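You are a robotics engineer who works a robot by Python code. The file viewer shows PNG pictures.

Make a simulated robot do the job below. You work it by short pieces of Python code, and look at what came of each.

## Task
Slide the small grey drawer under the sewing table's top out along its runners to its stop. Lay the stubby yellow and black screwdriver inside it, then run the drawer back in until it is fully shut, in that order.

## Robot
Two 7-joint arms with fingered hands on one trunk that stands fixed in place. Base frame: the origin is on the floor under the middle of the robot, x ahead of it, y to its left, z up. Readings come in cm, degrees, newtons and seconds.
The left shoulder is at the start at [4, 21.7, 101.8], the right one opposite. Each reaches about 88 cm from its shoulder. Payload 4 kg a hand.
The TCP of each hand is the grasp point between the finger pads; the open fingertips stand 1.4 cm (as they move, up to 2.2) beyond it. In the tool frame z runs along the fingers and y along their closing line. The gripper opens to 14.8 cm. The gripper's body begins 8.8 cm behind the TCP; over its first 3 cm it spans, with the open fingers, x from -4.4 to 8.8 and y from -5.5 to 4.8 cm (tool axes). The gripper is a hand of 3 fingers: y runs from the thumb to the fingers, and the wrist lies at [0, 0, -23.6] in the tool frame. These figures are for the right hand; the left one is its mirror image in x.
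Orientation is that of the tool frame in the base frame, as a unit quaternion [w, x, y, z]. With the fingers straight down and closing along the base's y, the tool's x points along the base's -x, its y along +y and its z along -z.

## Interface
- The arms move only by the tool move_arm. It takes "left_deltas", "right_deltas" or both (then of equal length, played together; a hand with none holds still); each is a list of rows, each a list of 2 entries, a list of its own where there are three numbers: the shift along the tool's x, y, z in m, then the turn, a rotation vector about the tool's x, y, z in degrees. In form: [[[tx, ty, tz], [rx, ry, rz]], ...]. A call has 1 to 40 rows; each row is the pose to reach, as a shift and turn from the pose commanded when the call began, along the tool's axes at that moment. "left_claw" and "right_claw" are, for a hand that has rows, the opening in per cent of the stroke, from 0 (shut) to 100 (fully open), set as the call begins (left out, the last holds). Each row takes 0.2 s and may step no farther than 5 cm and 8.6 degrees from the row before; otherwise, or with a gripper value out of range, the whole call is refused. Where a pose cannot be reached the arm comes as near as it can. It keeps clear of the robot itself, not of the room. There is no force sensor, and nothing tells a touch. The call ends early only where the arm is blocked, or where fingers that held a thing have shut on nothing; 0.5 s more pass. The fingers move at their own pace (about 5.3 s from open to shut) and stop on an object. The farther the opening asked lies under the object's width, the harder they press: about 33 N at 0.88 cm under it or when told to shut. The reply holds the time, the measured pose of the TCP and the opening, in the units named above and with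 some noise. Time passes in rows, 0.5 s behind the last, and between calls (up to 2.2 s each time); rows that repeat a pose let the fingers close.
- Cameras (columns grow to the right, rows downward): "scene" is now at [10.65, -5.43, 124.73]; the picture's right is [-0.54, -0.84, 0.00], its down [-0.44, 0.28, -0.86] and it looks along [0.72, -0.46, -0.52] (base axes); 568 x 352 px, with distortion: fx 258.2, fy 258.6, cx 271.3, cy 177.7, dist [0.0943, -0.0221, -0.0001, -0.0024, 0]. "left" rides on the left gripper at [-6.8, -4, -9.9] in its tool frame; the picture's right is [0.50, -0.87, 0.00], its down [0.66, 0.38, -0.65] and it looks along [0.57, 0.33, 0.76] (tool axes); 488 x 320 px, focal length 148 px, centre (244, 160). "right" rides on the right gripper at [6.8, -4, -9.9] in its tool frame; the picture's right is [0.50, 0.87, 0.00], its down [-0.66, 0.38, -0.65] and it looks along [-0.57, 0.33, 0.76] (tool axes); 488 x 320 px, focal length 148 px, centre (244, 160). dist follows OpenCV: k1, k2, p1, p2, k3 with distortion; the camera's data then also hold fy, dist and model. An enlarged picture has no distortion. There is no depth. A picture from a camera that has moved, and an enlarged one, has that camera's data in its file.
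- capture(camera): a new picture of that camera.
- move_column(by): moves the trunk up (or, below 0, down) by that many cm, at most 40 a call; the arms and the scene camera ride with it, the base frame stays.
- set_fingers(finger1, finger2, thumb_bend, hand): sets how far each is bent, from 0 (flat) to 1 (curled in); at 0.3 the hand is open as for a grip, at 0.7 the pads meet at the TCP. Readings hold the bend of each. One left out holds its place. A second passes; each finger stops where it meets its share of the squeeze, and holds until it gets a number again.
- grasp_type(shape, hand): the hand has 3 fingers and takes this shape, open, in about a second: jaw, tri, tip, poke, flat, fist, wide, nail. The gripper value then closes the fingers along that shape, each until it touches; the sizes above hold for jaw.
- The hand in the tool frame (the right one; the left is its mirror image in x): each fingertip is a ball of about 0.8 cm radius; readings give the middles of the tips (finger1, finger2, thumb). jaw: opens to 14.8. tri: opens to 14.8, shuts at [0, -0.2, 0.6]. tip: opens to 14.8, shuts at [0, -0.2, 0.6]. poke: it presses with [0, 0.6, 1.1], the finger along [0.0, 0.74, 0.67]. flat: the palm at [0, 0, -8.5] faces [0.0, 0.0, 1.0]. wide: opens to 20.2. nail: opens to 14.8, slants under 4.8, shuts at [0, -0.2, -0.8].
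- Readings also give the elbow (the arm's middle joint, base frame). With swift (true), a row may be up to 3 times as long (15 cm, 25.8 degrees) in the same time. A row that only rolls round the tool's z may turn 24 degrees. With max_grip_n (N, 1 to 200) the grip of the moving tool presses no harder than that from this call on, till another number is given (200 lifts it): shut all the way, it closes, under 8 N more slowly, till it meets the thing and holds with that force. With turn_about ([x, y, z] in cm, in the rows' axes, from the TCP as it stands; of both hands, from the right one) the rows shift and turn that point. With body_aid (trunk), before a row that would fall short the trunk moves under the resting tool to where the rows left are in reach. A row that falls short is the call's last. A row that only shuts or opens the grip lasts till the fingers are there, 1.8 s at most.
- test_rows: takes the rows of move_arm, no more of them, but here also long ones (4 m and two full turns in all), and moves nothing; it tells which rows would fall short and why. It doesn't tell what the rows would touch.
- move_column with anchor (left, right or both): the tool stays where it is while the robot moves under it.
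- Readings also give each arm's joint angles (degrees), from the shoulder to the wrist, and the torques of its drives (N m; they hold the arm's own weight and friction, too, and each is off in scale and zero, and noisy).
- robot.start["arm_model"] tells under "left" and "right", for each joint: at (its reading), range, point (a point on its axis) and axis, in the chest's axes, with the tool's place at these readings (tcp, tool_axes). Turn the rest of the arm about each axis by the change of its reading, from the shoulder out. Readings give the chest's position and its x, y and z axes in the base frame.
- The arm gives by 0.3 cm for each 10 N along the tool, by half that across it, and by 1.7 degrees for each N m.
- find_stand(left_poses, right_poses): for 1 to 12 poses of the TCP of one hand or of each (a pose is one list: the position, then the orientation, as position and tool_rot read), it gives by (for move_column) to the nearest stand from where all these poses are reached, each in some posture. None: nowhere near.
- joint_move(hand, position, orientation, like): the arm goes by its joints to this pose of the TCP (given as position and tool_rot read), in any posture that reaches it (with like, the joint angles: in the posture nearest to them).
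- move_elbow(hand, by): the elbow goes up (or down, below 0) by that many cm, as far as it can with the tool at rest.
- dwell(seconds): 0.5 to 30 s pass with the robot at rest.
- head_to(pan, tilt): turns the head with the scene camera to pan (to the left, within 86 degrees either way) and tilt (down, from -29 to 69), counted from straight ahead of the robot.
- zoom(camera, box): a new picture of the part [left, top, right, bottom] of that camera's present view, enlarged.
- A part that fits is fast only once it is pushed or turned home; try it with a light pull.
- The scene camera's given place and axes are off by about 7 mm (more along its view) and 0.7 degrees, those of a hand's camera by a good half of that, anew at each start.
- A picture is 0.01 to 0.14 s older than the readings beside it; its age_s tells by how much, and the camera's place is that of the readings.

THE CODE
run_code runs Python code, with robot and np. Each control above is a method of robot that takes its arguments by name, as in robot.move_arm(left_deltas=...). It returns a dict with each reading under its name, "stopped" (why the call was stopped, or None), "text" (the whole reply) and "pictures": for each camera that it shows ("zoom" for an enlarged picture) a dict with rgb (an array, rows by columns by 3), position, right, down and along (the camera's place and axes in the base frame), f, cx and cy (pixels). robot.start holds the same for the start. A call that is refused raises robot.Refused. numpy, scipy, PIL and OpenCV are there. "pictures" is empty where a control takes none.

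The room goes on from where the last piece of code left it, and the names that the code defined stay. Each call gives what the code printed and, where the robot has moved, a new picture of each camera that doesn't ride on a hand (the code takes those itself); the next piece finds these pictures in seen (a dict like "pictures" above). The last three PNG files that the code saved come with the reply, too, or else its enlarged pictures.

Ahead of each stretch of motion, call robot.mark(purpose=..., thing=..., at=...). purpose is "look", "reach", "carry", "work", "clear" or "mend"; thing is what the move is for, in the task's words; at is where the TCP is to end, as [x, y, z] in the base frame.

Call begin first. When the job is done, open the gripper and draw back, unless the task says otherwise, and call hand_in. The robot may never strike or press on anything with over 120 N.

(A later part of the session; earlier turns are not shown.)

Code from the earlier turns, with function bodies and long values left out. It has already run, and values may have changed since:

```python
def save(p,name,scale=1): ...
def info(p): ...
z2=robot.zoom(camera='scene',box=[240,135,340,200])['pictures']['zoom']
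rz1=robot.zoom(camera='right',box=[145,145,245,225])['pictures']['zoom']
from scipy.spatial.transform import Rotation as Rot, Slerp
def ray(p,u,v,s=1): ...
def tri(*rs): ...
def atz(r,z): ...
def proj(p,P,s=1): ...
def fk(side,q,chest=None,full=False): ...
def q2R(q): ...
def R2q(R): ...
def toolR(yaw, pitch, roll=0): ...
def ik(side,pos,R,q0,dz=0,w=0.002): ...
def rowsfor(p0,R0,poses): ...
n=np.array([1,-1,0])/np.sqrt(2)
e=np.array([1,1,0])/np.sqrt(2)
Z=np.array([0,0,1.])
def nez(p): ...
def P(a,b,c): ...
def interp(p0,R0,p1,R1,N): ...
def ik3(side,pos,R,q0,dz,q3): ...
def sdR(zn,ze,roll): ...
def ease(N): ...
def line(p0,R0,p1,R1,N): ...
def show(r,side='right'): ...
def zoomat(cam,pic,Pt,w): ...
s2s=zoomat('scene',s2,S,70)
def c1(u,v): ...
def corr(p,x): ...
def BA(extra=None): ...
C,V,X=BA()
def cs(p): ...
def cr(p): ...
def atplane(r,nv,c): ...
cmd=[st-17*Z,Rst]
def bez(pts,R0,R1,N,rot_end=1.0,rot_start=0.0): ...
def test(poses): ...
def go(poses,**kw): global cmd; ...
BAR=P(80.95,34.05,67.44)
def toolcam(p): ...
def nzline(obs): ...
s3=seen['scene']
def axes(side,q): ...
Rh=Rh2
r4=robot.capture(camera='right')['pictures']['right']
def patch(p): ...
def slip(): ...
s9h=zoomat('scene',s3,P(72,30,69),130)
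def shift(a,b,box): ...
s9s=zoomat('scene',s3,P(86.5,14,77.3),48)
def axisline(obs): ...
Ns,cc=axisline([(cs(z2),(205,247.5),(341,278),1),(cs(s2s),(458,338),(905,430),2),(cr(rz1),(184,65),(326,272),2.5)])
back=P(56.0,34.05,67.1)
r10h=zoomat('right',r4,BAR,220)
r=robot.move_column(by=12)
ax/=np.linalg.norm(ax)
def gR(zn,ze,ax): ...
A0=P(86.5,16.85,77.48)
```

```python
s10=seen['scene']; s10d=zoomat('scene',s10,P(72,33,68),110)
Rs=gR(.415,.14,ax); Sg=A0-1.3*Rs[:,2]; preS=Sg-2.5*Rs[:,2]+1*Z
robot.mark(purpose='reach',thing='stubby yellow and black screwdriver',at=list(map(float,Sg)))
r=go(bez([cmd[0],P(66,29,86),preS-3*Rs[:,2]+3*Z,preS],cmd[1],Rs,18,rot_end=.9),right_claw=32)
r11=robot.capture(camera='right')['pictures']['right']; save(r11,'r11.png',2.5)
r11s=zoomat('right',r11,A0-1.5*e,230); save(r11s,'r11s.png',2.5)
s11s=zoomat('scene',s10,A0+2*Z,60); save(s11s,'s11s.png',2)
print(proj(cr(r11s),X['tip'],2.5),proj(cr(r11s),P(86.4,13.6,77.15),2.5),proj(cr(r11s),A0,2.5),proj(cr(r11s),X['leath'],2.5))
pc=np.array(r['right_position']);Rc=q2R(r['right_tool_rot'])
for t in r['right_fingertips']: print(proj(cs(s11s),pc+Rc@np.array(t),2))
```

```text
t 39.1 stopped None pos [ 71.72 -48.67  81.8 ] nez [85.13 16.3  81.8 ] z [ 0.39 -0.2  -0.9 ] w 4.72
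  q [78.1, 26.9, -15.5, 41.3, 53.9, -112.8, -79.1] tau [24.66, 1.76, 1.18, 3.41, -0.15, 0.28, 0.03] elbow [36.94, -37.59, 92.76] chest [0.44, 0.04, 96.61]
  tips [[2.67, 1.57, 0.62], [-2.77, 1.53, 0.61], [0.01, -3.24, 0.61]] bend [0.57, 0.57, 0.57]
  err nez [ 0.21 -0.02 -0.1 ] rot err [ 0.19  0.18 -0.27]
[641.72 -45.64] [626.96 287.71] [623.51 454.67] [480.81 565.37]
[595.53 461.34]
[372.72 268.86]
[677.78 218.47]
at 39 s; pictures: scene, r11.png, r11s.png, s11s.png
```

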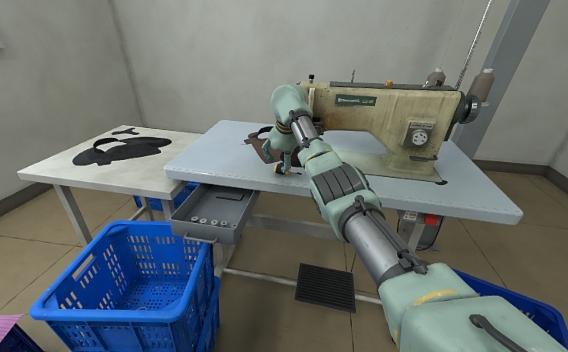

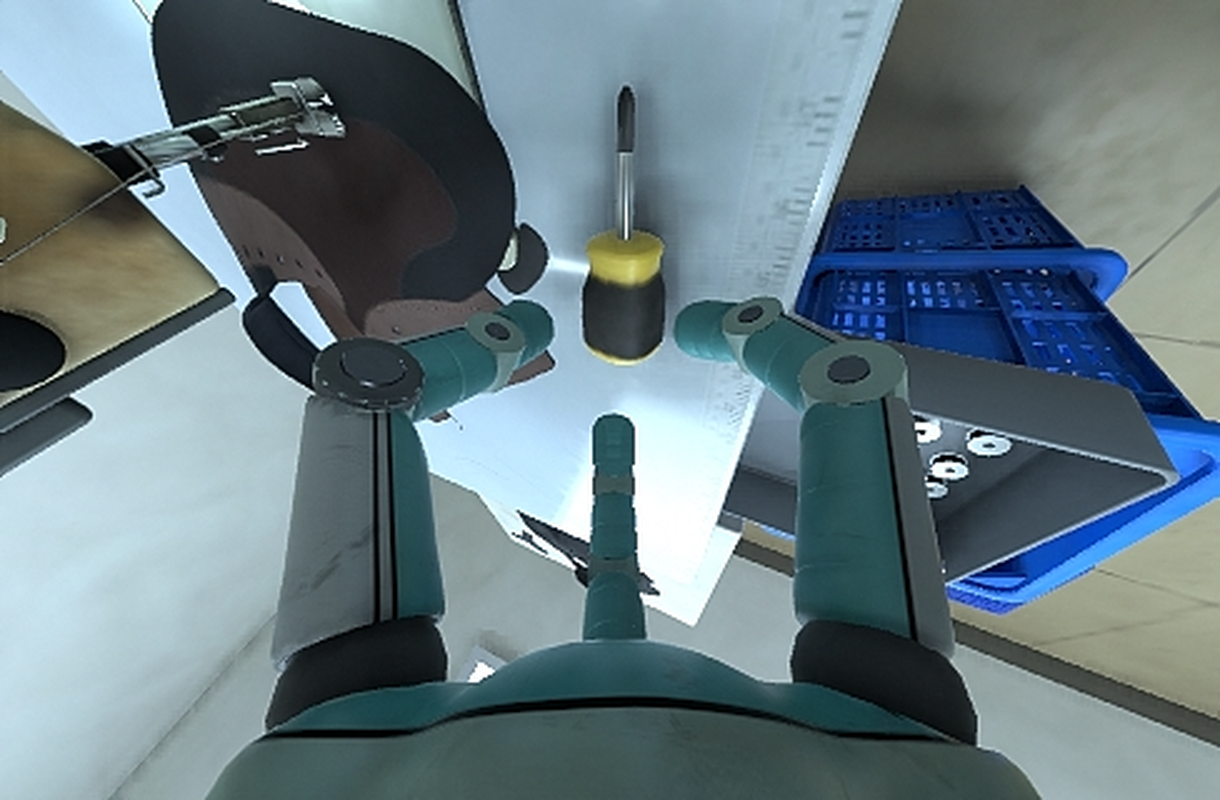

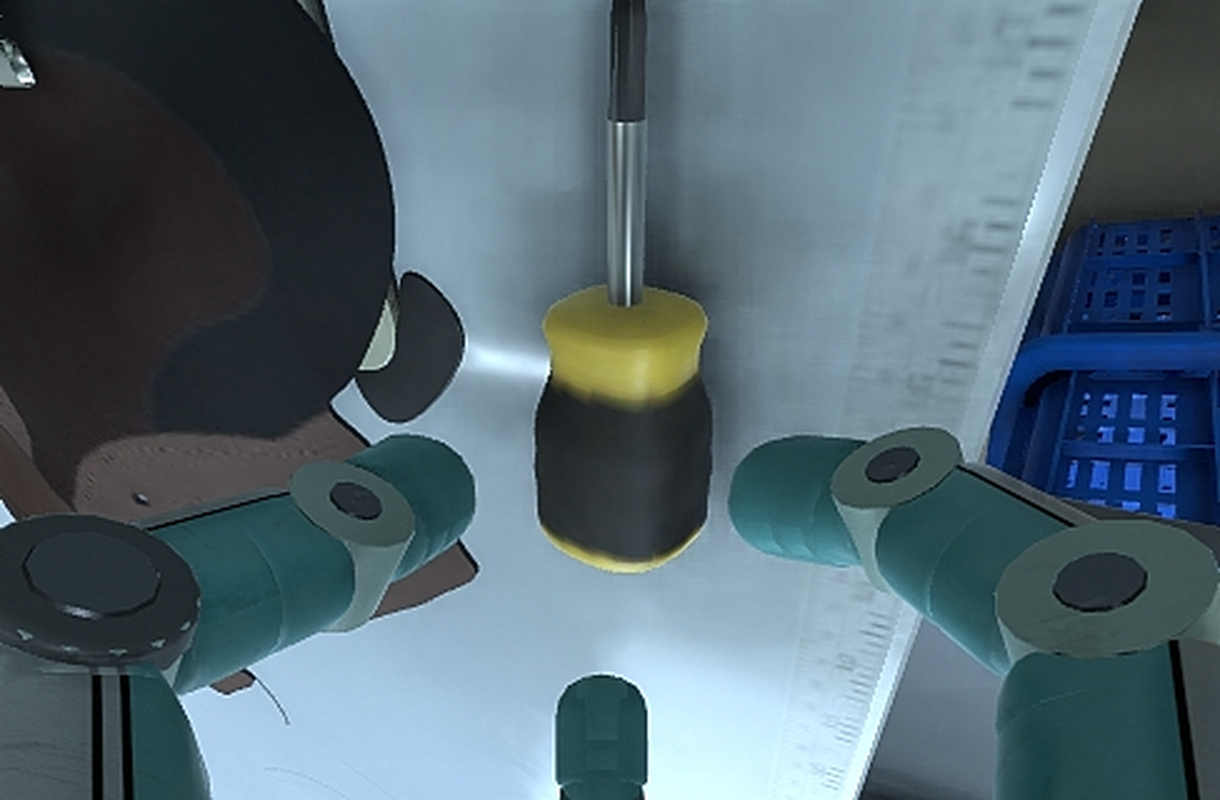

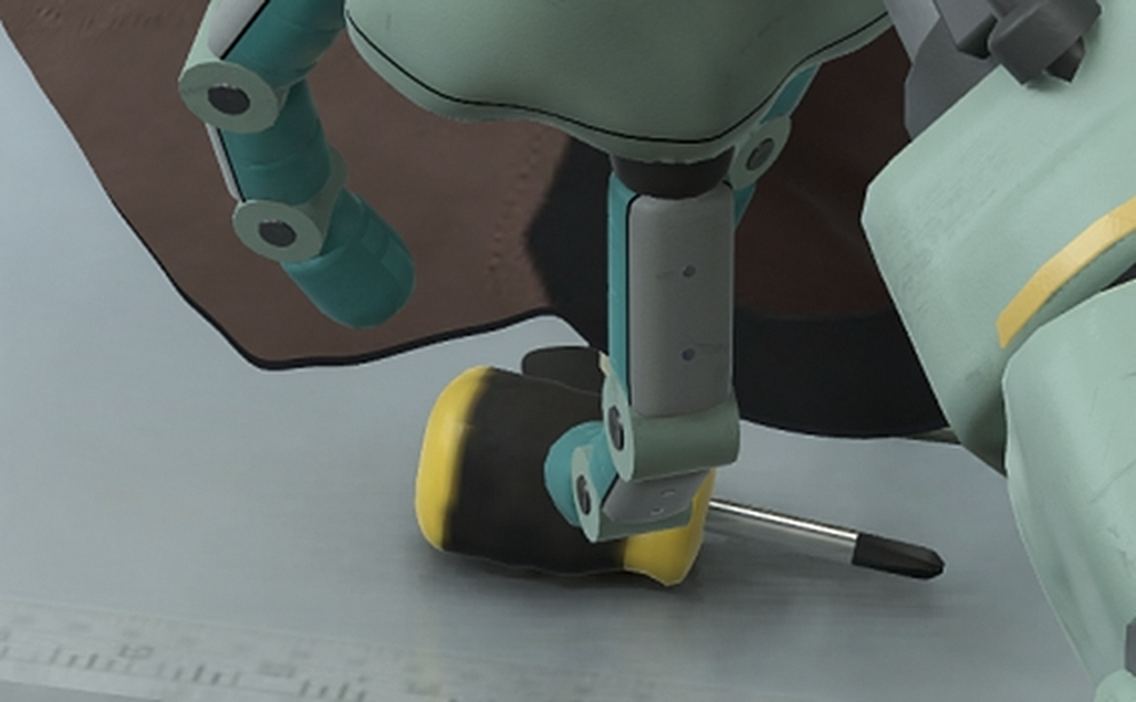

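```python
T1=tri(ray(cr(r11),626,86,2.5),ray(cs(s11s),944,568,2)); T2=tri(ray(cr(r11s),627,118,2.5),ray(cs(s11s),856,548,2)); T3=tri(ray(cr(r11s),478,570,2.5),ray(cs(s11s),260,368,2)); T4=tri(ray(cr(r11s),626,322,2.5),ray(cs(s11s),692,511,2))
for t in (T1,T2,T4,T3): print(nez(t[0]),t[1])
Ns,cc=axisline([(cs(s11s),(462,460),(944,568),2),(cr(r11s),(627,118),(623,510),2.5)])
for ee in (9.3,14,16.85,18.5): print(nez(np.linalg.solve(np.r_[Ns,[e]],np.r_[cc,ee])))
print('butt end',nez(atplane(ray(cs(s11s),420,450,2),n,86.6)))
print('hinge cover',nez(tri(ray(cr(r11s),392,422,2.5),ray(cs(s11s),521,363,2))[0]))
o,d1=ray(cr(r11s),535,440,2.5);_,d2=ray(cr(r11s),712,440,2.5);print('dia',np.linalg.norm(d1-d2)*np.linalg.norm(A0-.3*e-o))
```

```text
[86.38  9.44 76.68] [0.12 0.12]
[86.35 11.   76.91] [0.13 0.13]
[86.3  13.95 77.35] [0.15 0.15]
[92.08 23.08 76.05] [0.06 0.06]
[86.37  9.3  76.66]
[86.45 14.   77.17]
[86.5  16.85 77.48]
[86.53 18.5  77.66]
butt end [86.6  18.82 77.67]
hinge cover [93.58 18.3  76.03]
dia 3.5078679987083228
at 39 s; pictures: none, as the robot has not moved
```

```python
Sg2=Sg+0.08*Z
robot.mark(purpose='reach',thing='stubby yellow and black screwdriver',at=list(map(float,Sg2)))
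r=go(bez([cmd[0],Sg2-1.2*Rs[:,2],Sg2],Rs,Rs,6))
r12s=zoomat('right',r11,A0-1.5*e,230); save(r12s,'r12s.png',2)
assert not r['stopped'] and np.linalg.norm(np.array(r['right_position'])-Sg2)<0.45
r=go([(Sg2,Rs)],right_claw=0,max_grip_n=12)
r13s=zoomat('right',r11,A0-1.5*e,230); save(r13s,'r13s.png',2)
s13s=zoomat('scene',s10,A0+2*Z,60); save(s13s,'s13s.png',2)
```

```text
t 41.6 stopped None pos [ 72.5  -49.03  78.75] nez [85.93 16.6  78.75] z [ 0.39 -0.2  -0.9 ] w 4.74
  q [77.5, 26.6, -17.5, 36.2, 51.4, -104.6, -83.2] tau [24.75, 1.81, 1.36, 3.43, -0.06, 0.27, 0.05] elbow [36.84, -37.34, 92.34] chest [0.44, 0.04, 96.61]
  tips [[2.67, 1.57, 0.62], [-2.77, 1.53, 0.61], [0.01, -3.24, 0.61]] bend [0.57, 0.57, 0.57]
  err nez [-0.03 -0.07  0.02] rot err [ 0.18  0.29 -0.29]
t 42.7 stopped None pos [ 72.38 -49.    78.86] nez [85.83 16.53 78.86] z [ 0.39 -0.2  -0.9 ] w 3.46
  q [77.5, 26.6, -17.5, 36.2, 51.4, -104.6, -83.2] tau [24.83, 0.99, 0.97, 2.99, -0.16, 0.19, 0.0] elbow [36.84, -37.34, 92.34] chest [0.43, 0.05, 96.61]
  tips [[2.08, 1.2, 0.54], [-2.06, 1.2, 0.62], [-0.09, -2.45, 0.6]] bend [0.61, 0.61, 0.6]
  err nez [-0.13 -0.14  0.13] rot err [ 0.19  0.18 -0.27]
at 43 s; pictures: scene, r12s.png, r13s.png, s13s.png
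```

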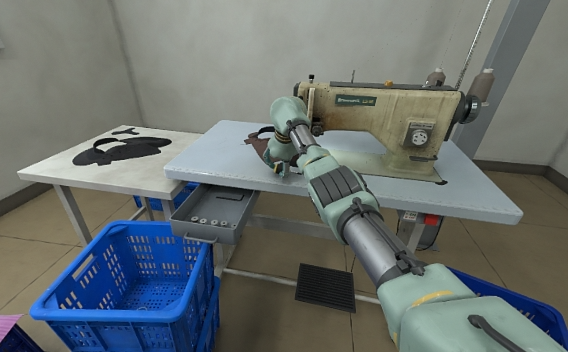

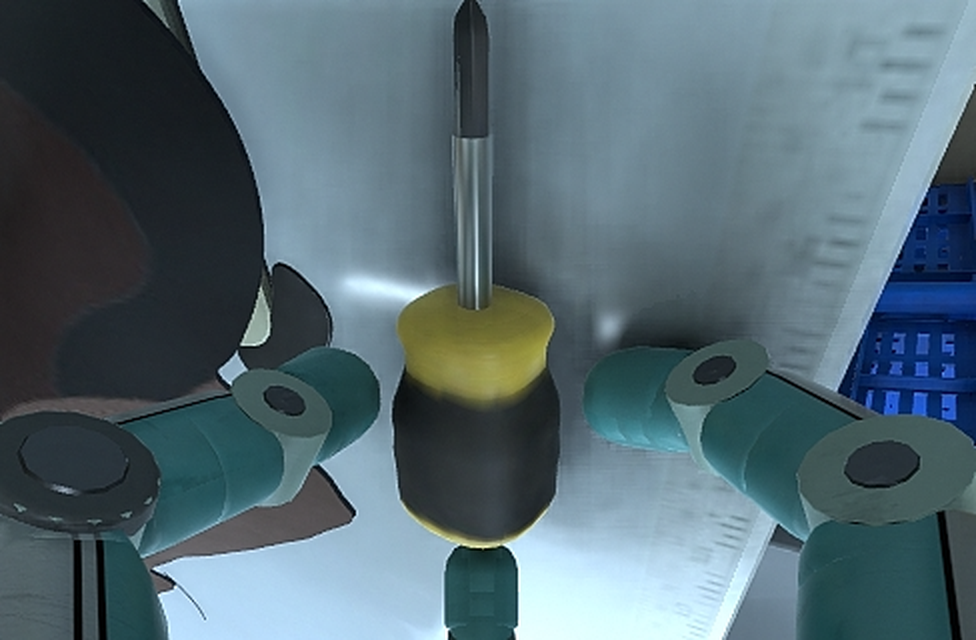

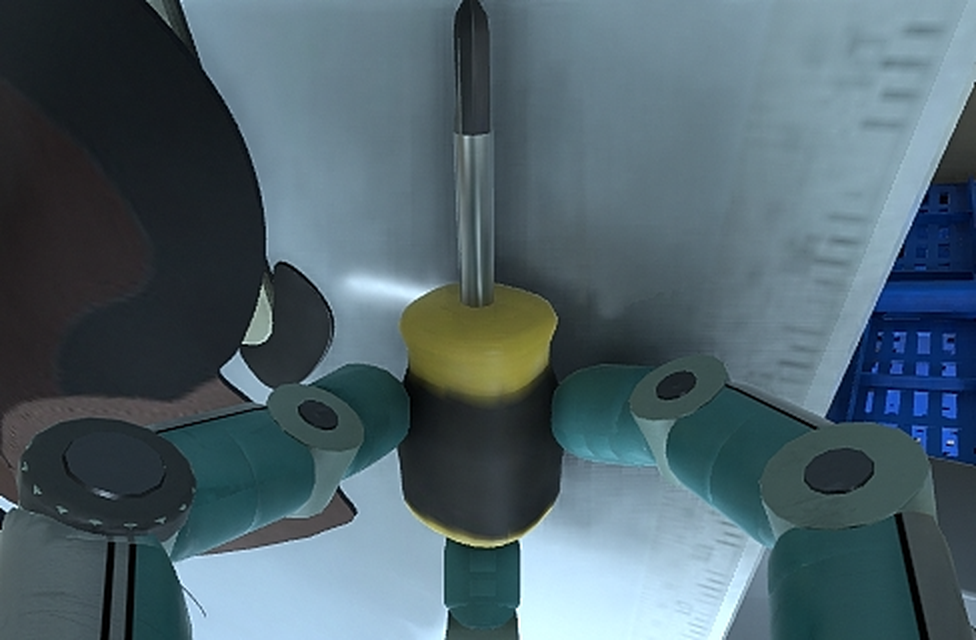

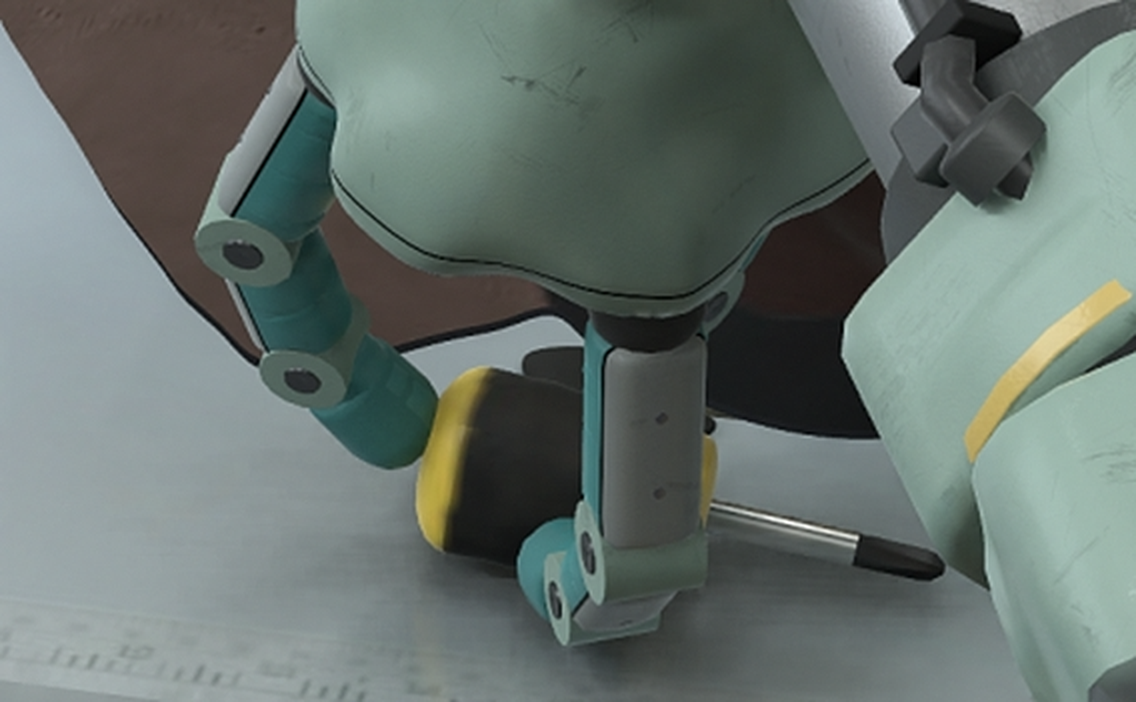

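```python
Rp=Rot.from_euler('z',8,degrees=True).as_matrix()@Rs
PL=P(74.0,34.0,68.65)
robot.mark(purpose='carry',thing='stubby yellow and black screwdriver',at=list(map(float,PL)))
up=Sg2+2.5*Z-0.4*n
r=go(bez([cmd[0],Sg2+1.5*Z,up],Rs,Rs,5))
r14s=zoomat('right',r11,A0-1.5*e,230); save(r14s,'r14s.png',2)
s14s=zoomat('scene',s10,A0+2*Z,60); save(s14s,'s14s.png',2)
s14d=zoomat('scene',s10,P(72,33,68),100); save(s14d,'s14d.png',2)
```

```text
t 44.2 stopped stopped in row 5 (right hand): the held thing left the tool; the commanded pose is now the measured one pos [ 72.29 -48.61  81.2 ] nez [85.49 16.74 81.2 ] z [ 0.39 -0.2  -0.9 ] w 2.19
  q [79.4, 26.3, -16.6, 37.3, 52.2, -108.7, -81.5] tau [25.31, 1.51, 1.03, 3.12, -0.14, 0.35, -0.02] elbow [36.94, -36.98, 93.6] chest [0.44, 0.04, 96.61]
  tips [[1.63, 0.94, 0.62], [-1.57, 0.79, 0.54], [0.03, -1.86, 0.61]] bend [0.64, 0.65, 0.64]
  err nez [-0.07  0.08 -0.03] rot err [ 0.19  0.18 -0.27]
clock: 44.2
left_position: [41.88, 22.24, 90.69]
left_tool_rot: [-0.001, -0.002, 1.0, 0.0]
left_gripper_width: 14.78
left_shape: jaw
left_bend: [0.3, 0.3, 0.3]
left_fingertips: [[-7.1, 4.11, 0.62], [7.08, 4.11, 0.6], [-0.01, -8.19, 0.57]]
left_joint angles: [119.7, 46.7, -96.0, 112.3, -105.9, 119.3, -64.4]
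left_joint torques: [13.01, -3.07, 6.46, -1.3, -0.04, 0.02, 0.13]
left_elbow: [28.05, 46.5, 110.22]
right_position: [72.29, -48.61, 81.2]
right_tool_rot: [0.188, -0.106, 0.969, -0.123]
right_gripper_width: 2.19
right_shape: jaw
right_bend: [0.64, 0.65, 0.64]
right_fingertips: [[1.63, 0.94, 0.62], [-1.57, 0.79, 0.54], [0.03, -1.86, 0.61]]
right_joint angles: [79.4, 26.3, -16.6, 37.3, 52.2, -108.7, -81.5]
right_joint torques: [25.31, 1.51, 1.03, 3.12, -0.14, 0.35, -0.02]
right_elbow: [36.94, -36.98, 93.6]
right joints allow a turn about the tool's z of: [280.0, -90.0]
trunk travel left (down, up): [-13.8, 36.8]
chest position: [0.44, 0.04, 96.61]
chest axes: [[1.0, 0.0, -0.0049], [0.0, 1.0, 0.0003], [0.0049, -0.0003, 1.0]]
head pan, tilt: [-32.4, 30.9]
stopped in row 5 (right hand): the held thing left the tool; the commanded pose is now the measured one
at 45 s; pictures: scene, r14s.png, s14s.png, s14d.png
```

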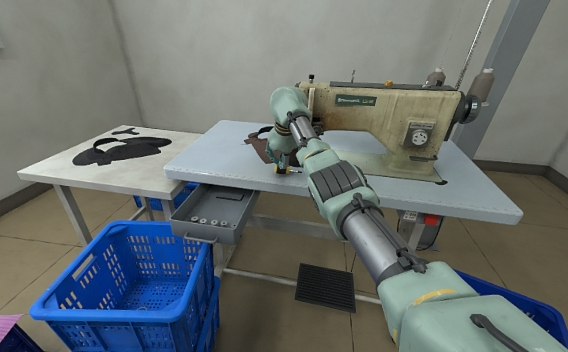

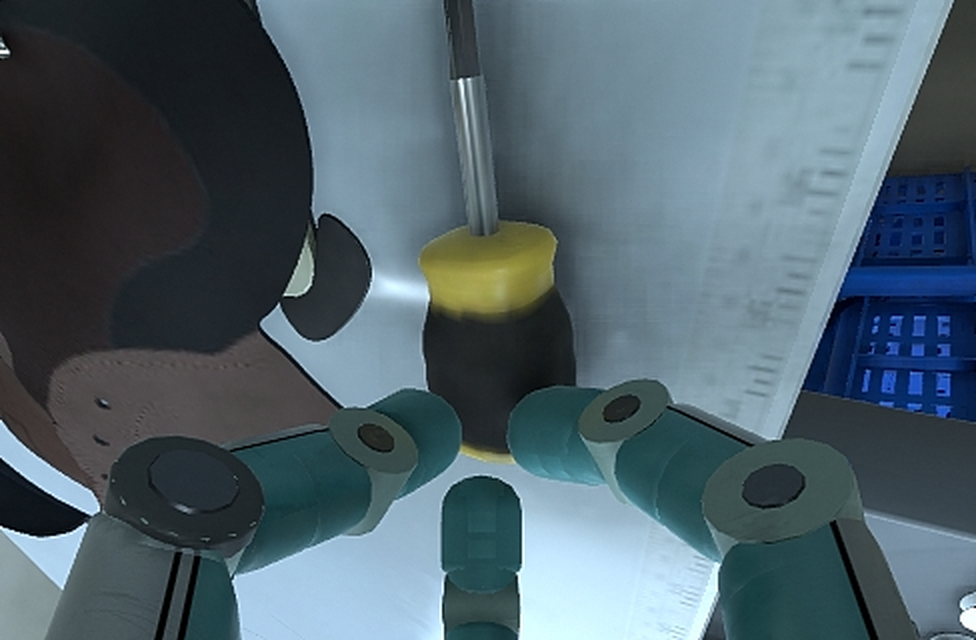

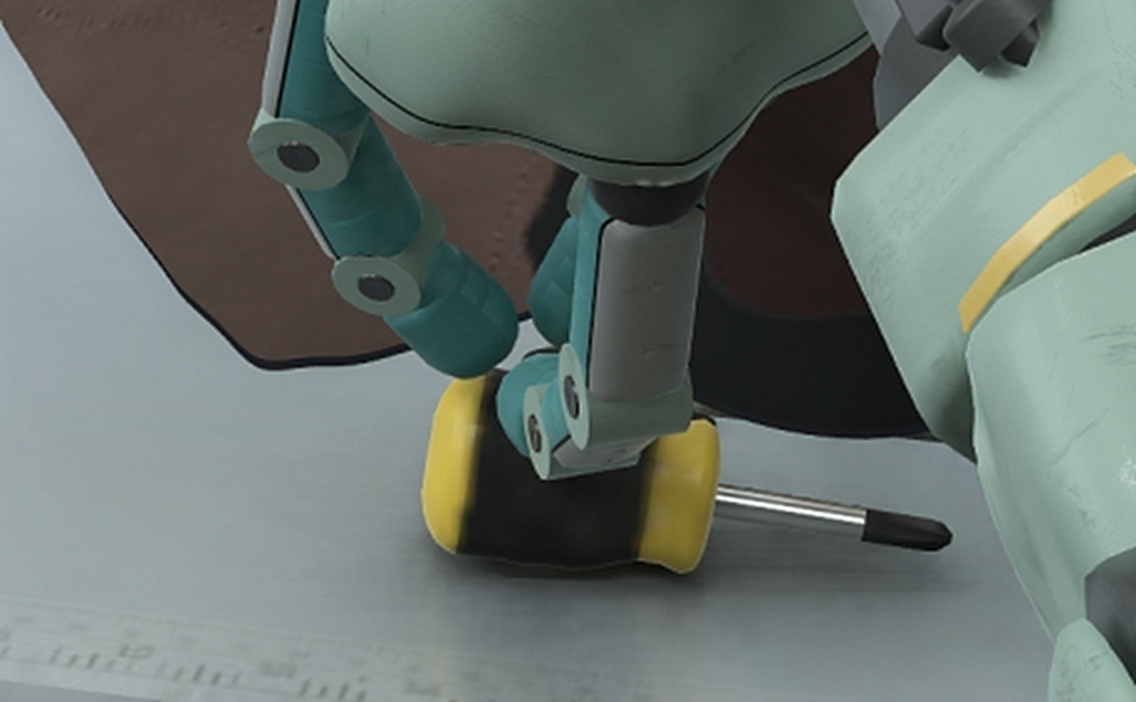

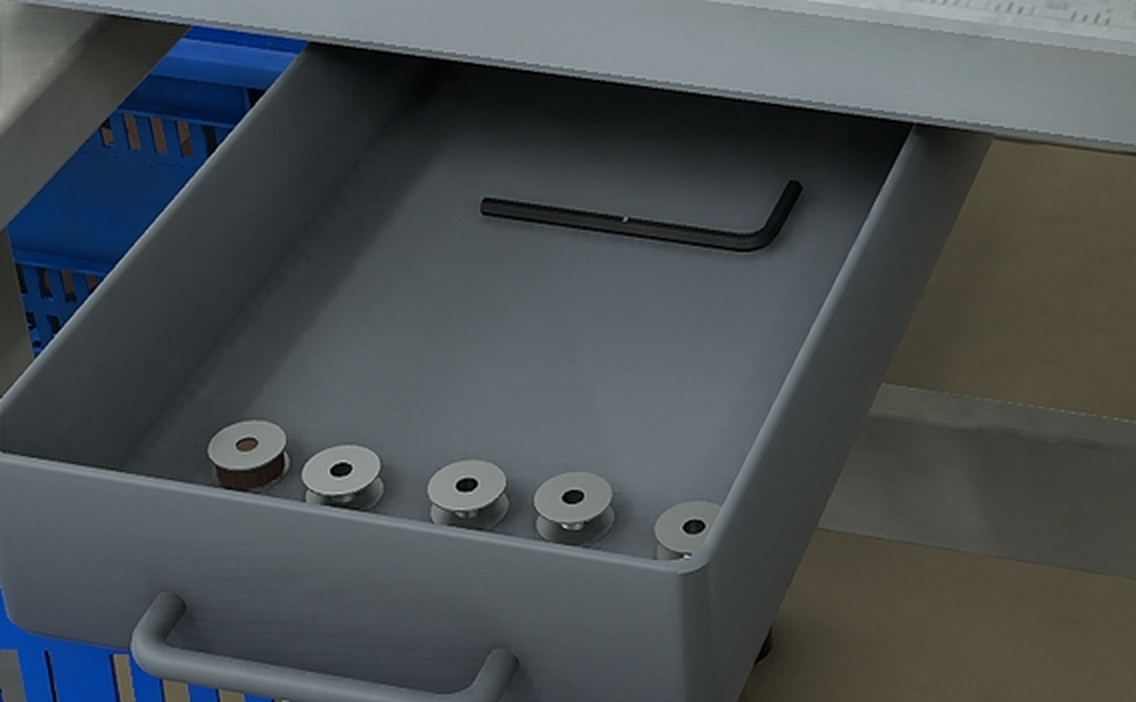

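```python
robot.mark(purpose='mend',thing='stubby yellow and black screwdriver',at=list(map(float,Sg2-0.5*Z)))
r=robot.set_fingers(finger1=0.598,finger2=0.56,thumb_bend=0.555,hand='right'); show(r)
def meas(N=8):
    ps=[];Rs_=[]
    for i in range(N):
        c=robot.capture(camera='right')
        if 'right_position' not in c: print(c.keys()); return None
        ps.append(c['right_position']);Rs_.append(q2R(c['right_tool_rot']))
    print('std',np.std(ps,0))
    return np.mean(ps,0),Rot.from_matrix(Rs_).mean().as_matrix()
m=meas()
if m: print(nez(m[0]),nez(cmd[0]))
r15=robot.capture(camera='right')['pictures']['right']
r15s=robot.zoom(camera='right',box=[115,25,375,195])['pictures']['zoom']; save(r15s,'r15s.png',2.5)
s15s=zoomat('scene',s10,A0+2*Z,60); save(s15s,'s15s.png',2)
```

```text
t 46.2 stopped None pos [ 72.28 -48.62  81.17] nez [85.49 16.73 81.17] z [ 0.39 -0.2  -0.9 ] w 3.46
  q [79.4, 26.3, -16.7, 37.2, 52.2, -108.7, -81.5] tau [25.38, 1.21, 1.06, 3.21, -0.16, 0.33, -0.01] elbow [36.94, -36.98, 93.6] chest [0.44, 0.04, 96.61]
  tips [[2.04, 1.19, 0.38], [-1.77, 1.02, 0.61], [-0.01, -3.34, 0.56]] bend [0.62, 0.63, 0.57]
dict_keys(['stopped', 'text', 'taken', 'pictures'])
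at 46 s; pictures: scene, r15s.png, s15s.png
```

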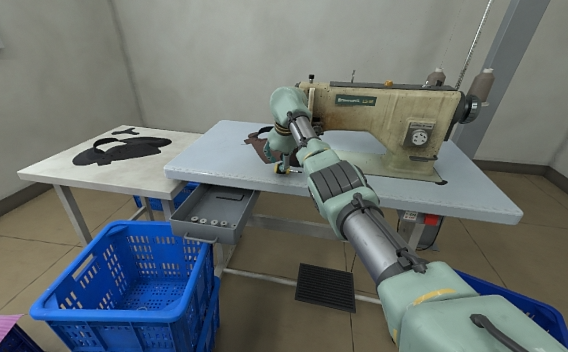

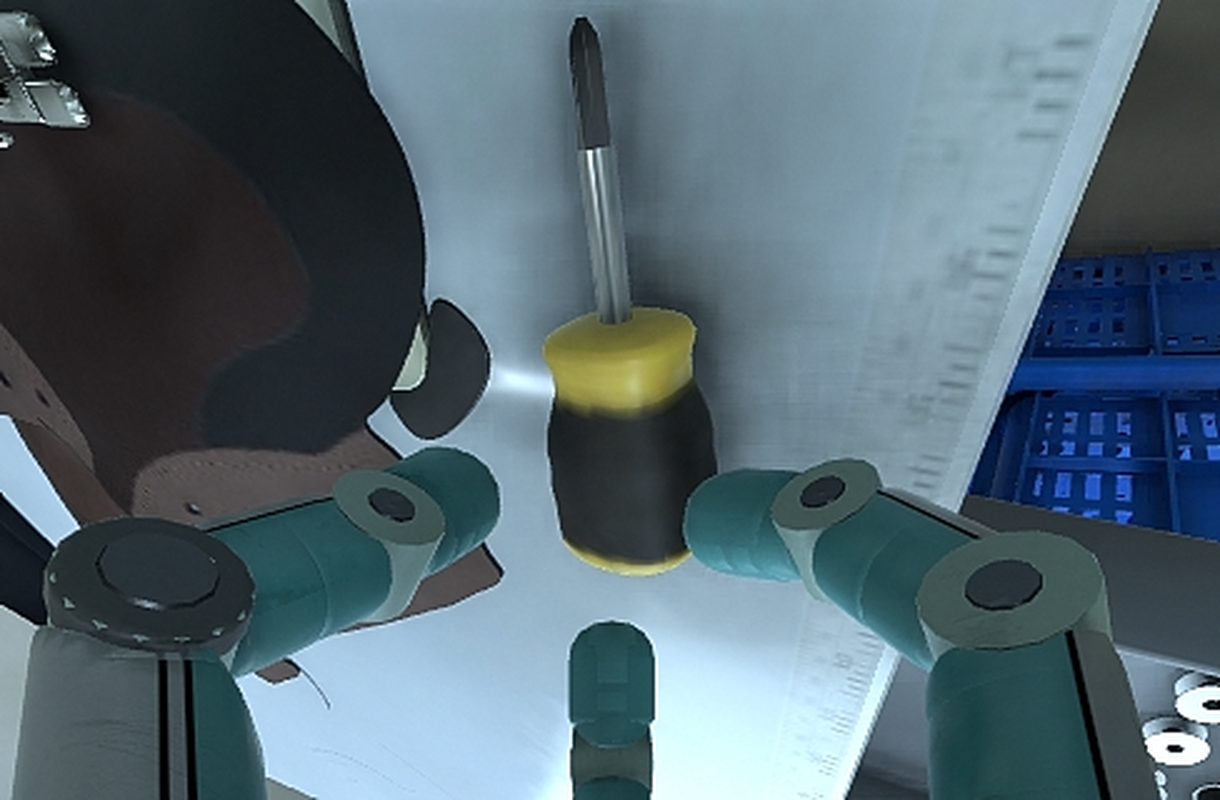

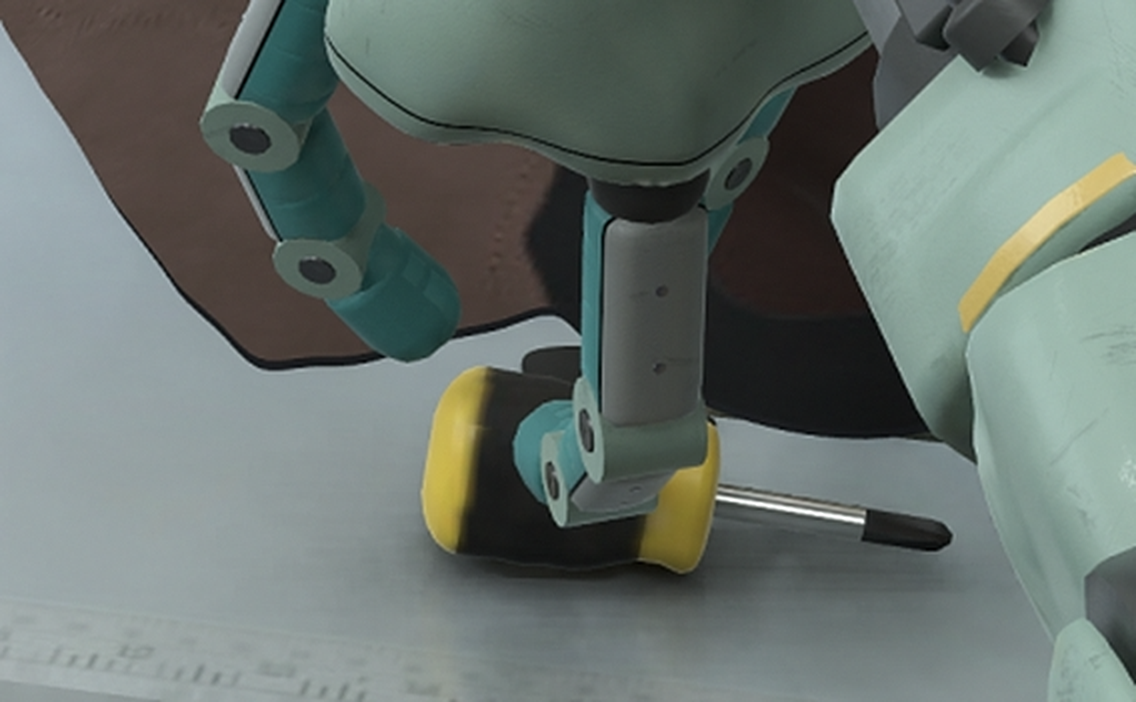

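```python
print(r['text'][-700:])
r16s=robot.zoom(camera='right',box=[115,25,375,195])['pictures']['zoom']; save(r16s,'r16s.png',2.5)
s16s=zoomat('scene',s10,A0+2*Z,60); save(s16s,'s16s.png',2)
Ns,cc=axisline([(cs(s15s),(474,459),(952,536),2),(cr(r15s),(583,17),(628,500),2.5)])
for ee in (9.3,14,16.85,18.5): print(nez(np.linalg.solve(np.r_[Ns,[e]],np.r_[cc,ee])))
for t in (tri(ray(cr(r15s),583,17,2.5),ray(cs(s15s),952,536,2)),tri(ray(cr(r15s),594,145,2.5),ray(cs(s15s),865,525,2)),tri(ray(cr(r15s),503,577,2.5),ray(cs(s15s),260,368,2))): print(nez(t[0]),t[1])
print('butt end',nez(atplane(ray(cs(s15s),428,452,2),n,86.3)))
```

```text
t_joint torques: [13.06, -2.99, 6.56, -1.78, -0.12, 0.03, 0.11]
left_elbow: [28.05, 46.5, 110.22]
right_position: [72.28, -48.62, 81.17]
right_tool_rot: [0.188, -0.106, 0.969, -0.123]
right_gripper_width: 3.46
right_shape: fingers
right_bend: [0.62, 0.63, 0.57]
right_fingertips: [[2.04, 1.19, 0.38], [-1.77, 1.02, 0.61], [-0.01, -3.34, 0.56]]
right_joint angles: [79.4, 26.3, -16.7, 37.2, 52.2, -108.7, -81.5]
right_joint torques: [25.38, 1.21, 1.06, 3.21, -0.16, 0.33, -0.01]
right_elbow: [36.94, -36.98, 93.6]
trunk travel left (down, up): [-13.8, 36.8]
chest position: [0.44, 0.04, 96.61]
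chest axes: [[1.0, 0.0, -0.0049], [0.0, 1.0, 0.0003], [0.0049, -0.0003, 1.0]]
head pan, tilt: [-32.4, 30.9]
[87.38  9.3  76.75]
[87.06 14.   77.16]
[86.87 16.85 77.41]
[86.76 18.5  77.56]
[87.35  9.39 76.78] [0.1 0.1]
[87.27 10.95 76.87] [0.12 0.12]
[91.98 23.08 76.18] [0.14 0.14]
butt end [86.3  18.61 77.81]
at 46 s; pictures: r16s.png, s16s.png
```

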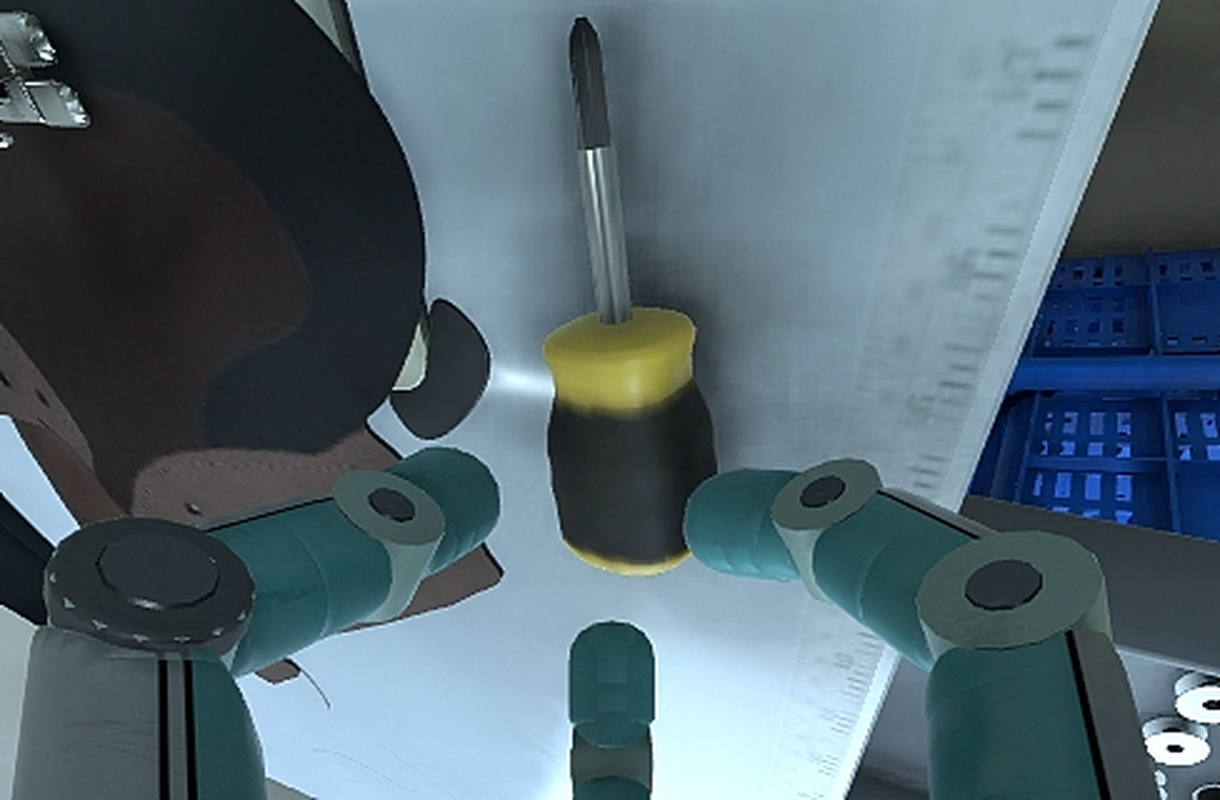

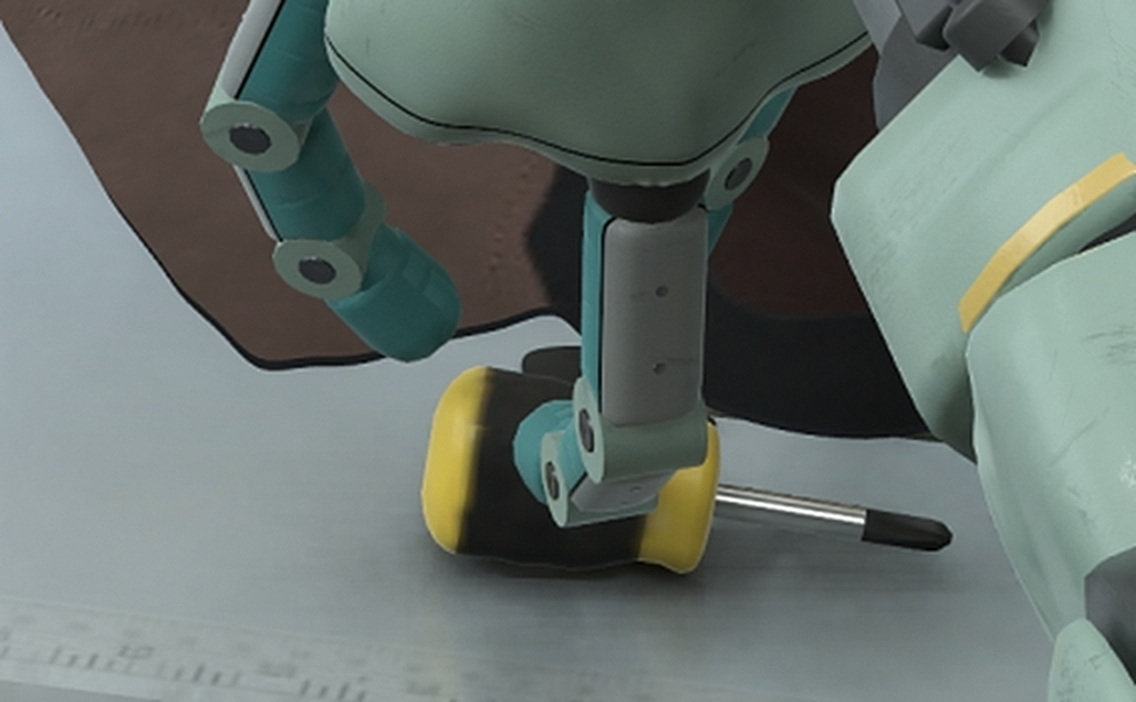

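```python
cmd=[np.array([72.285,-48.615,81.19]),q2R(r['right_tool_rot'])]
ax2=P(-0.067,1,0.09); ax2/=np.linalg.norm(ax2)
Rs=gR(.385,.175,ax2)
a_t=Rs@np.array([-.866,.5,0]); lat=Rs@np.array([.5,.866,0])   # lat: toward near finger
Aside=P(86.93,15.5,77.30)
def tcp_for(delta,off): return Aside+1.33*a_t-(delta+0.6)*Rs[:,2]+off*lat
Sg3=tcp_for(0.40,-0.12)
print(nez(Sg3),np.linalg.norm(Sg3-23.6*Rs[:,2]-[4.05,-21.4,96.7]),[nez(Sg3+Rs@np.array(t)) for t in ([2.64,1.52,.6],[-2.64,1.52,.6],[0,-3.05,.6])],'tilt',np.degrees(np.arcsin(lat[2])))
pre2=Sg3-2.6*Rs[:,2]
print(test([(pre2,Rs),(Sg3,Rs)]))
robot.mark(purpose='mend',thing='stubby yellow and black screwdriver',at=list(map(float,Sg3)))
r=go(bez([cmd[0],pre2],cmd[1],Rs,5),right_claw=30.5)
print(r['right_shape'])
rad=[np.hypot(*t[:2]) for t in r['right_fingertips']]; print(rad)
if min(rad)>2.9 and max(rad)<3.3:
    r=go(bez([cmd[0],Sg3],Rs,Rs,6))
r17s=robot.zoom(camera='right',box=[115,25,375,195])['pictures']['zoom']; save(r17s,'r17s.png',2.5)
s17s=zoomat('scene',s10,A0+1*Z,48); save(s17s,'s17s.png',2)
```

```text
[86.53 16.64 78.45] 64.48247052595327 [array([84.48, 15.17, 76.64]), array([86.48, 19.74, 78.37]), array([89.33, 15.31, 78.72])] tilt -23.274481479468317
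every row is in reach
right fingertips at the last pose, as now bent (base frame): [[71.0, -49.2, 77.0], [74.5, -48.0, 78.3], [74.0, -52.6, 78.8]]
t 47.6 stopped None pos [ 71.89 -48.99  80.78] nez [85.48 16.19 80.78] z [ 0.4  -0.15 -0.9 ] w 4.57
  q [79.0, 27.6, -15.8, 37.0, 54.9, -108.7, -88.3] tau [24.81, 1.66, 1.09, 3.28, -0.12, 0.39, -0.06] elbow [36.71, -37.86, 93.31] chest [0.44, 0.03, 96.61]
  tips [[2.65, 1.5, 0.62], [-2.59, 1.47, 0.64], [0.01, -2.97, 0.64]] bend [0.58, 0.58, 0.58]
  err nez [-0.06  0.01 -0.03] rot err [ 0.32 -0.19  0.13]
jaw
[np.float64(3.0450779957170226), np.float64(2.9780866340655705), np.float64(2.970016834969122)]
t 49.1 stopped None pos [ 72.97 -49.55  78.65] nez [86.63 16.56 78.65] z [ 0.4  -0.15 -0.9 ] w 4.59
  q [81.4, 26.5, -18.5, 27.0, 51.4, -98.4, -94.7] tau [24.49, 1.21, 0.8, 3.21, -0.14, 0.37, 0.0] elbow [37.03, -36.99, 94.58] chest [0.42, 0.05, 96.61]
  tips [[2.61, 1.53, 0.51], [-2.59, 1.47, 0.64], [0.01, -2.97, 0.64]] bend [0.58, 0.58, 0.58]
  err nez [ 0.1  -0.08  0.2 ] rot err [ 0.34 -0.17  0.25]
at 49 s; pictures: scene, r17s.png, s17s.png
```

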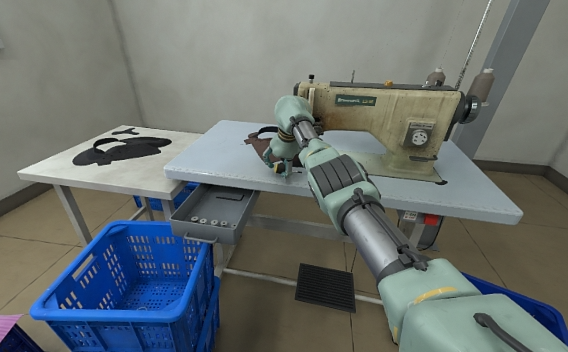

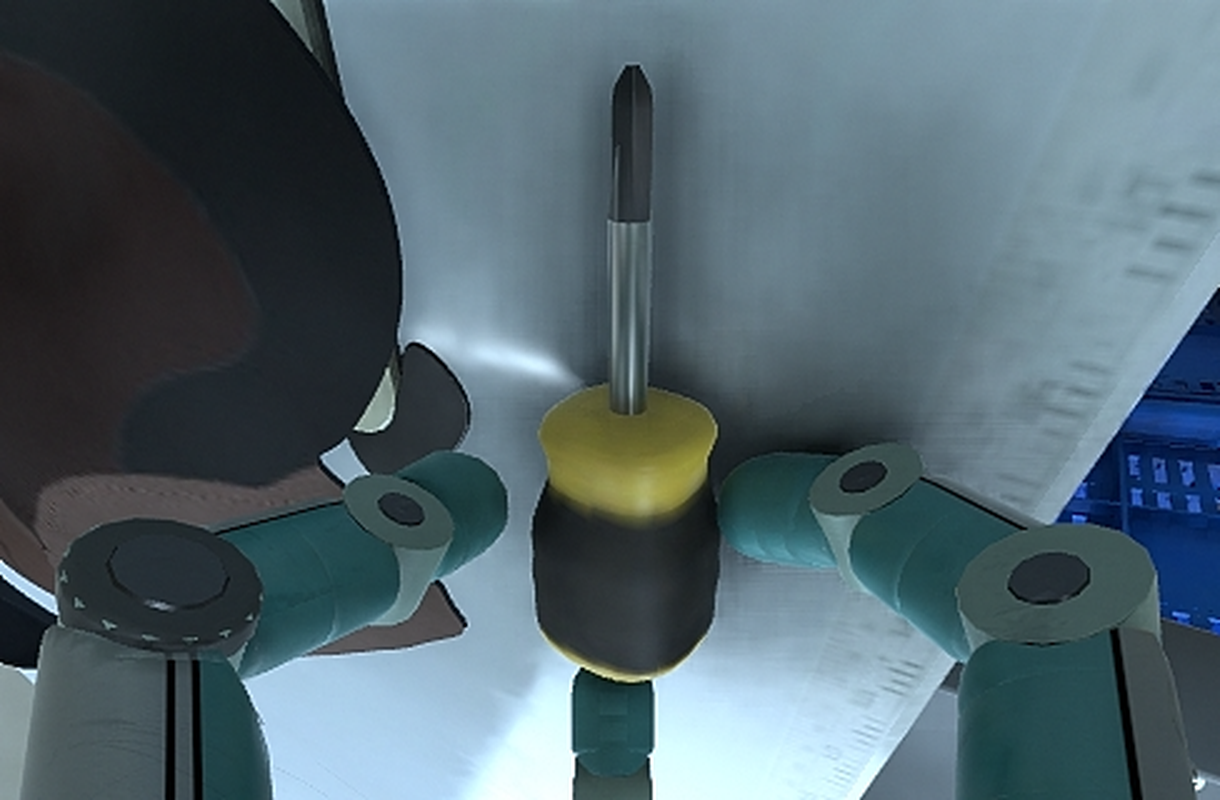

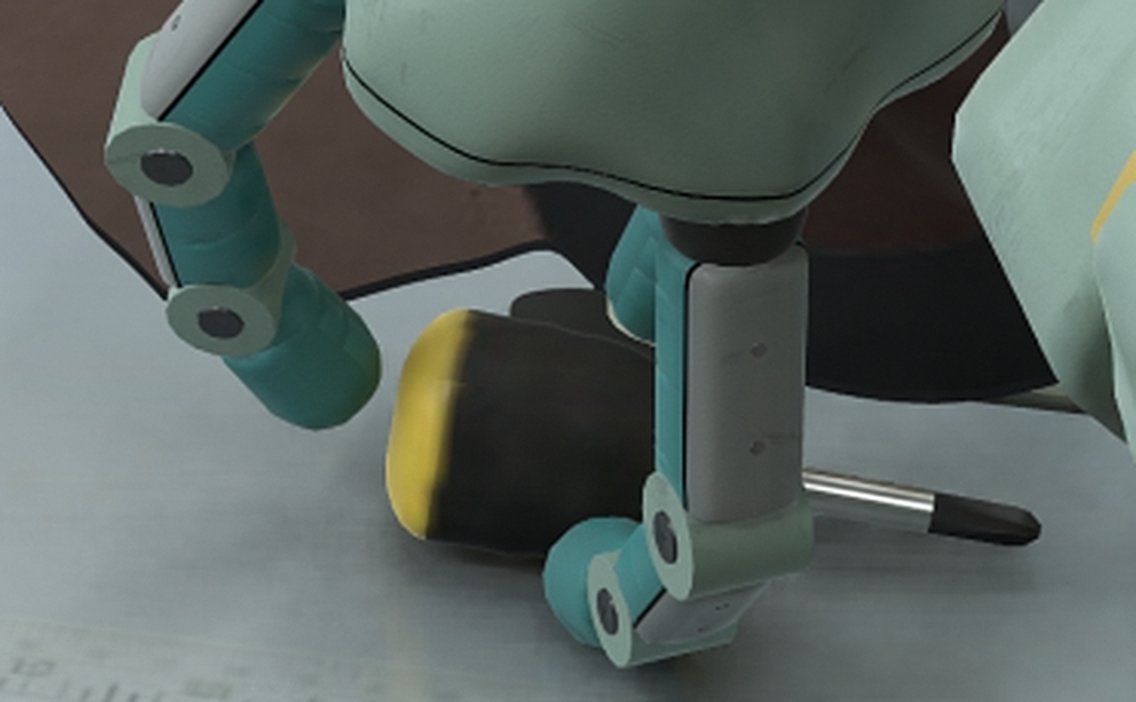

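```python
f1=np.array([2.61,1.53,.55]); ball=cmd[0]+cmd[1]@f1
Rs=gR(.415,.11,ax2)
Sg4=ball-0.18*Z-Rs@f1
print(nez(Sg4),np.linalg.norm(Sg4-23.6*Rs[:,2]-[4.05,-21.4,96.7]),[nez(Sg4+Rs@np.array(t)) for t in r['right_fingertips']])
robot.mark(purpose='mend',thing='stubby yellow and black screwdriver',at=list(map(float,Sg4)))
r=go(bez([cmd[0],Sg4],cmd[1],Rs,3))
Sg5=Sg4-0.12*Z
r=go([(Sg5,Rs)]*4,right_claw=0,max_grip_n=9)
r18s=robot.zoom(camera='right',box=[115,25,375,195])['pictures']['zoom']; save(r18s,'r18s.png',2.5)
s18s=zoomat('scene',s10,A0+1*Z,48); save(s18s,'s18s.png',2)
```

```text
[86.53 16.68 78.25] 64.43935457473938 [array([84.45, 15.19, 76.55]), array([86.61, 19.71, 77.95]), array([89.22, 15.32, 78.61])]
t 50.1 stopped None pos [ 72.98 -49.42  78.59] nez [86.55 16.66 78.59] z [ 0.37 -0.21 -0.9 ] w 4.52
  q [81.6, 25.4, -20.5, 26.8, 48.7, -98.5, -92.5] tau [22.83, 0.77, 0.54, 2.89, -0.36, 0.21, 0.03] elbow [37.4, -36.33, 94.6] chest [0.4, 0.09, 96.61]
  tips [[2.52, 1.48, 0.6], [-2.59, 1.47, 0.64], [0.01, -2.97, 0.64]] bend [0.59, 0.58, 0.58]
  err nez [ 0.02 -0.02  0.34] rot err [-0.04 -0.11  0.05]
t 51.0 stopped None pos [ 73.   -49.48  78.31] nez [86.61 16.63 78.31] z [ 0.38 -0.21 -0.9 ] w 3.74
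  q [81.8, 25.2, -20.8, 25.9, 48.3, -97.6, -93.0] tau [23.3, 0.95, 0.69, 2.92, -0.14, 0.39, 0.0] elbow [37.61, -35.98, 94.86] chest [0.39, 0.08, 96.61]
  tips [[2.14, 1.27, 0.48], [-2.21, 1.24, 0.5], [0.03, -2.56, 0.6]] bend [0.61, 0.6, 0.6]
  err nez [ 0.08 -0.05  0.18] rot err [-0.01 -0.24  0.04]
at 51 s; pictures: scene, r18s.png, s18s.png
```

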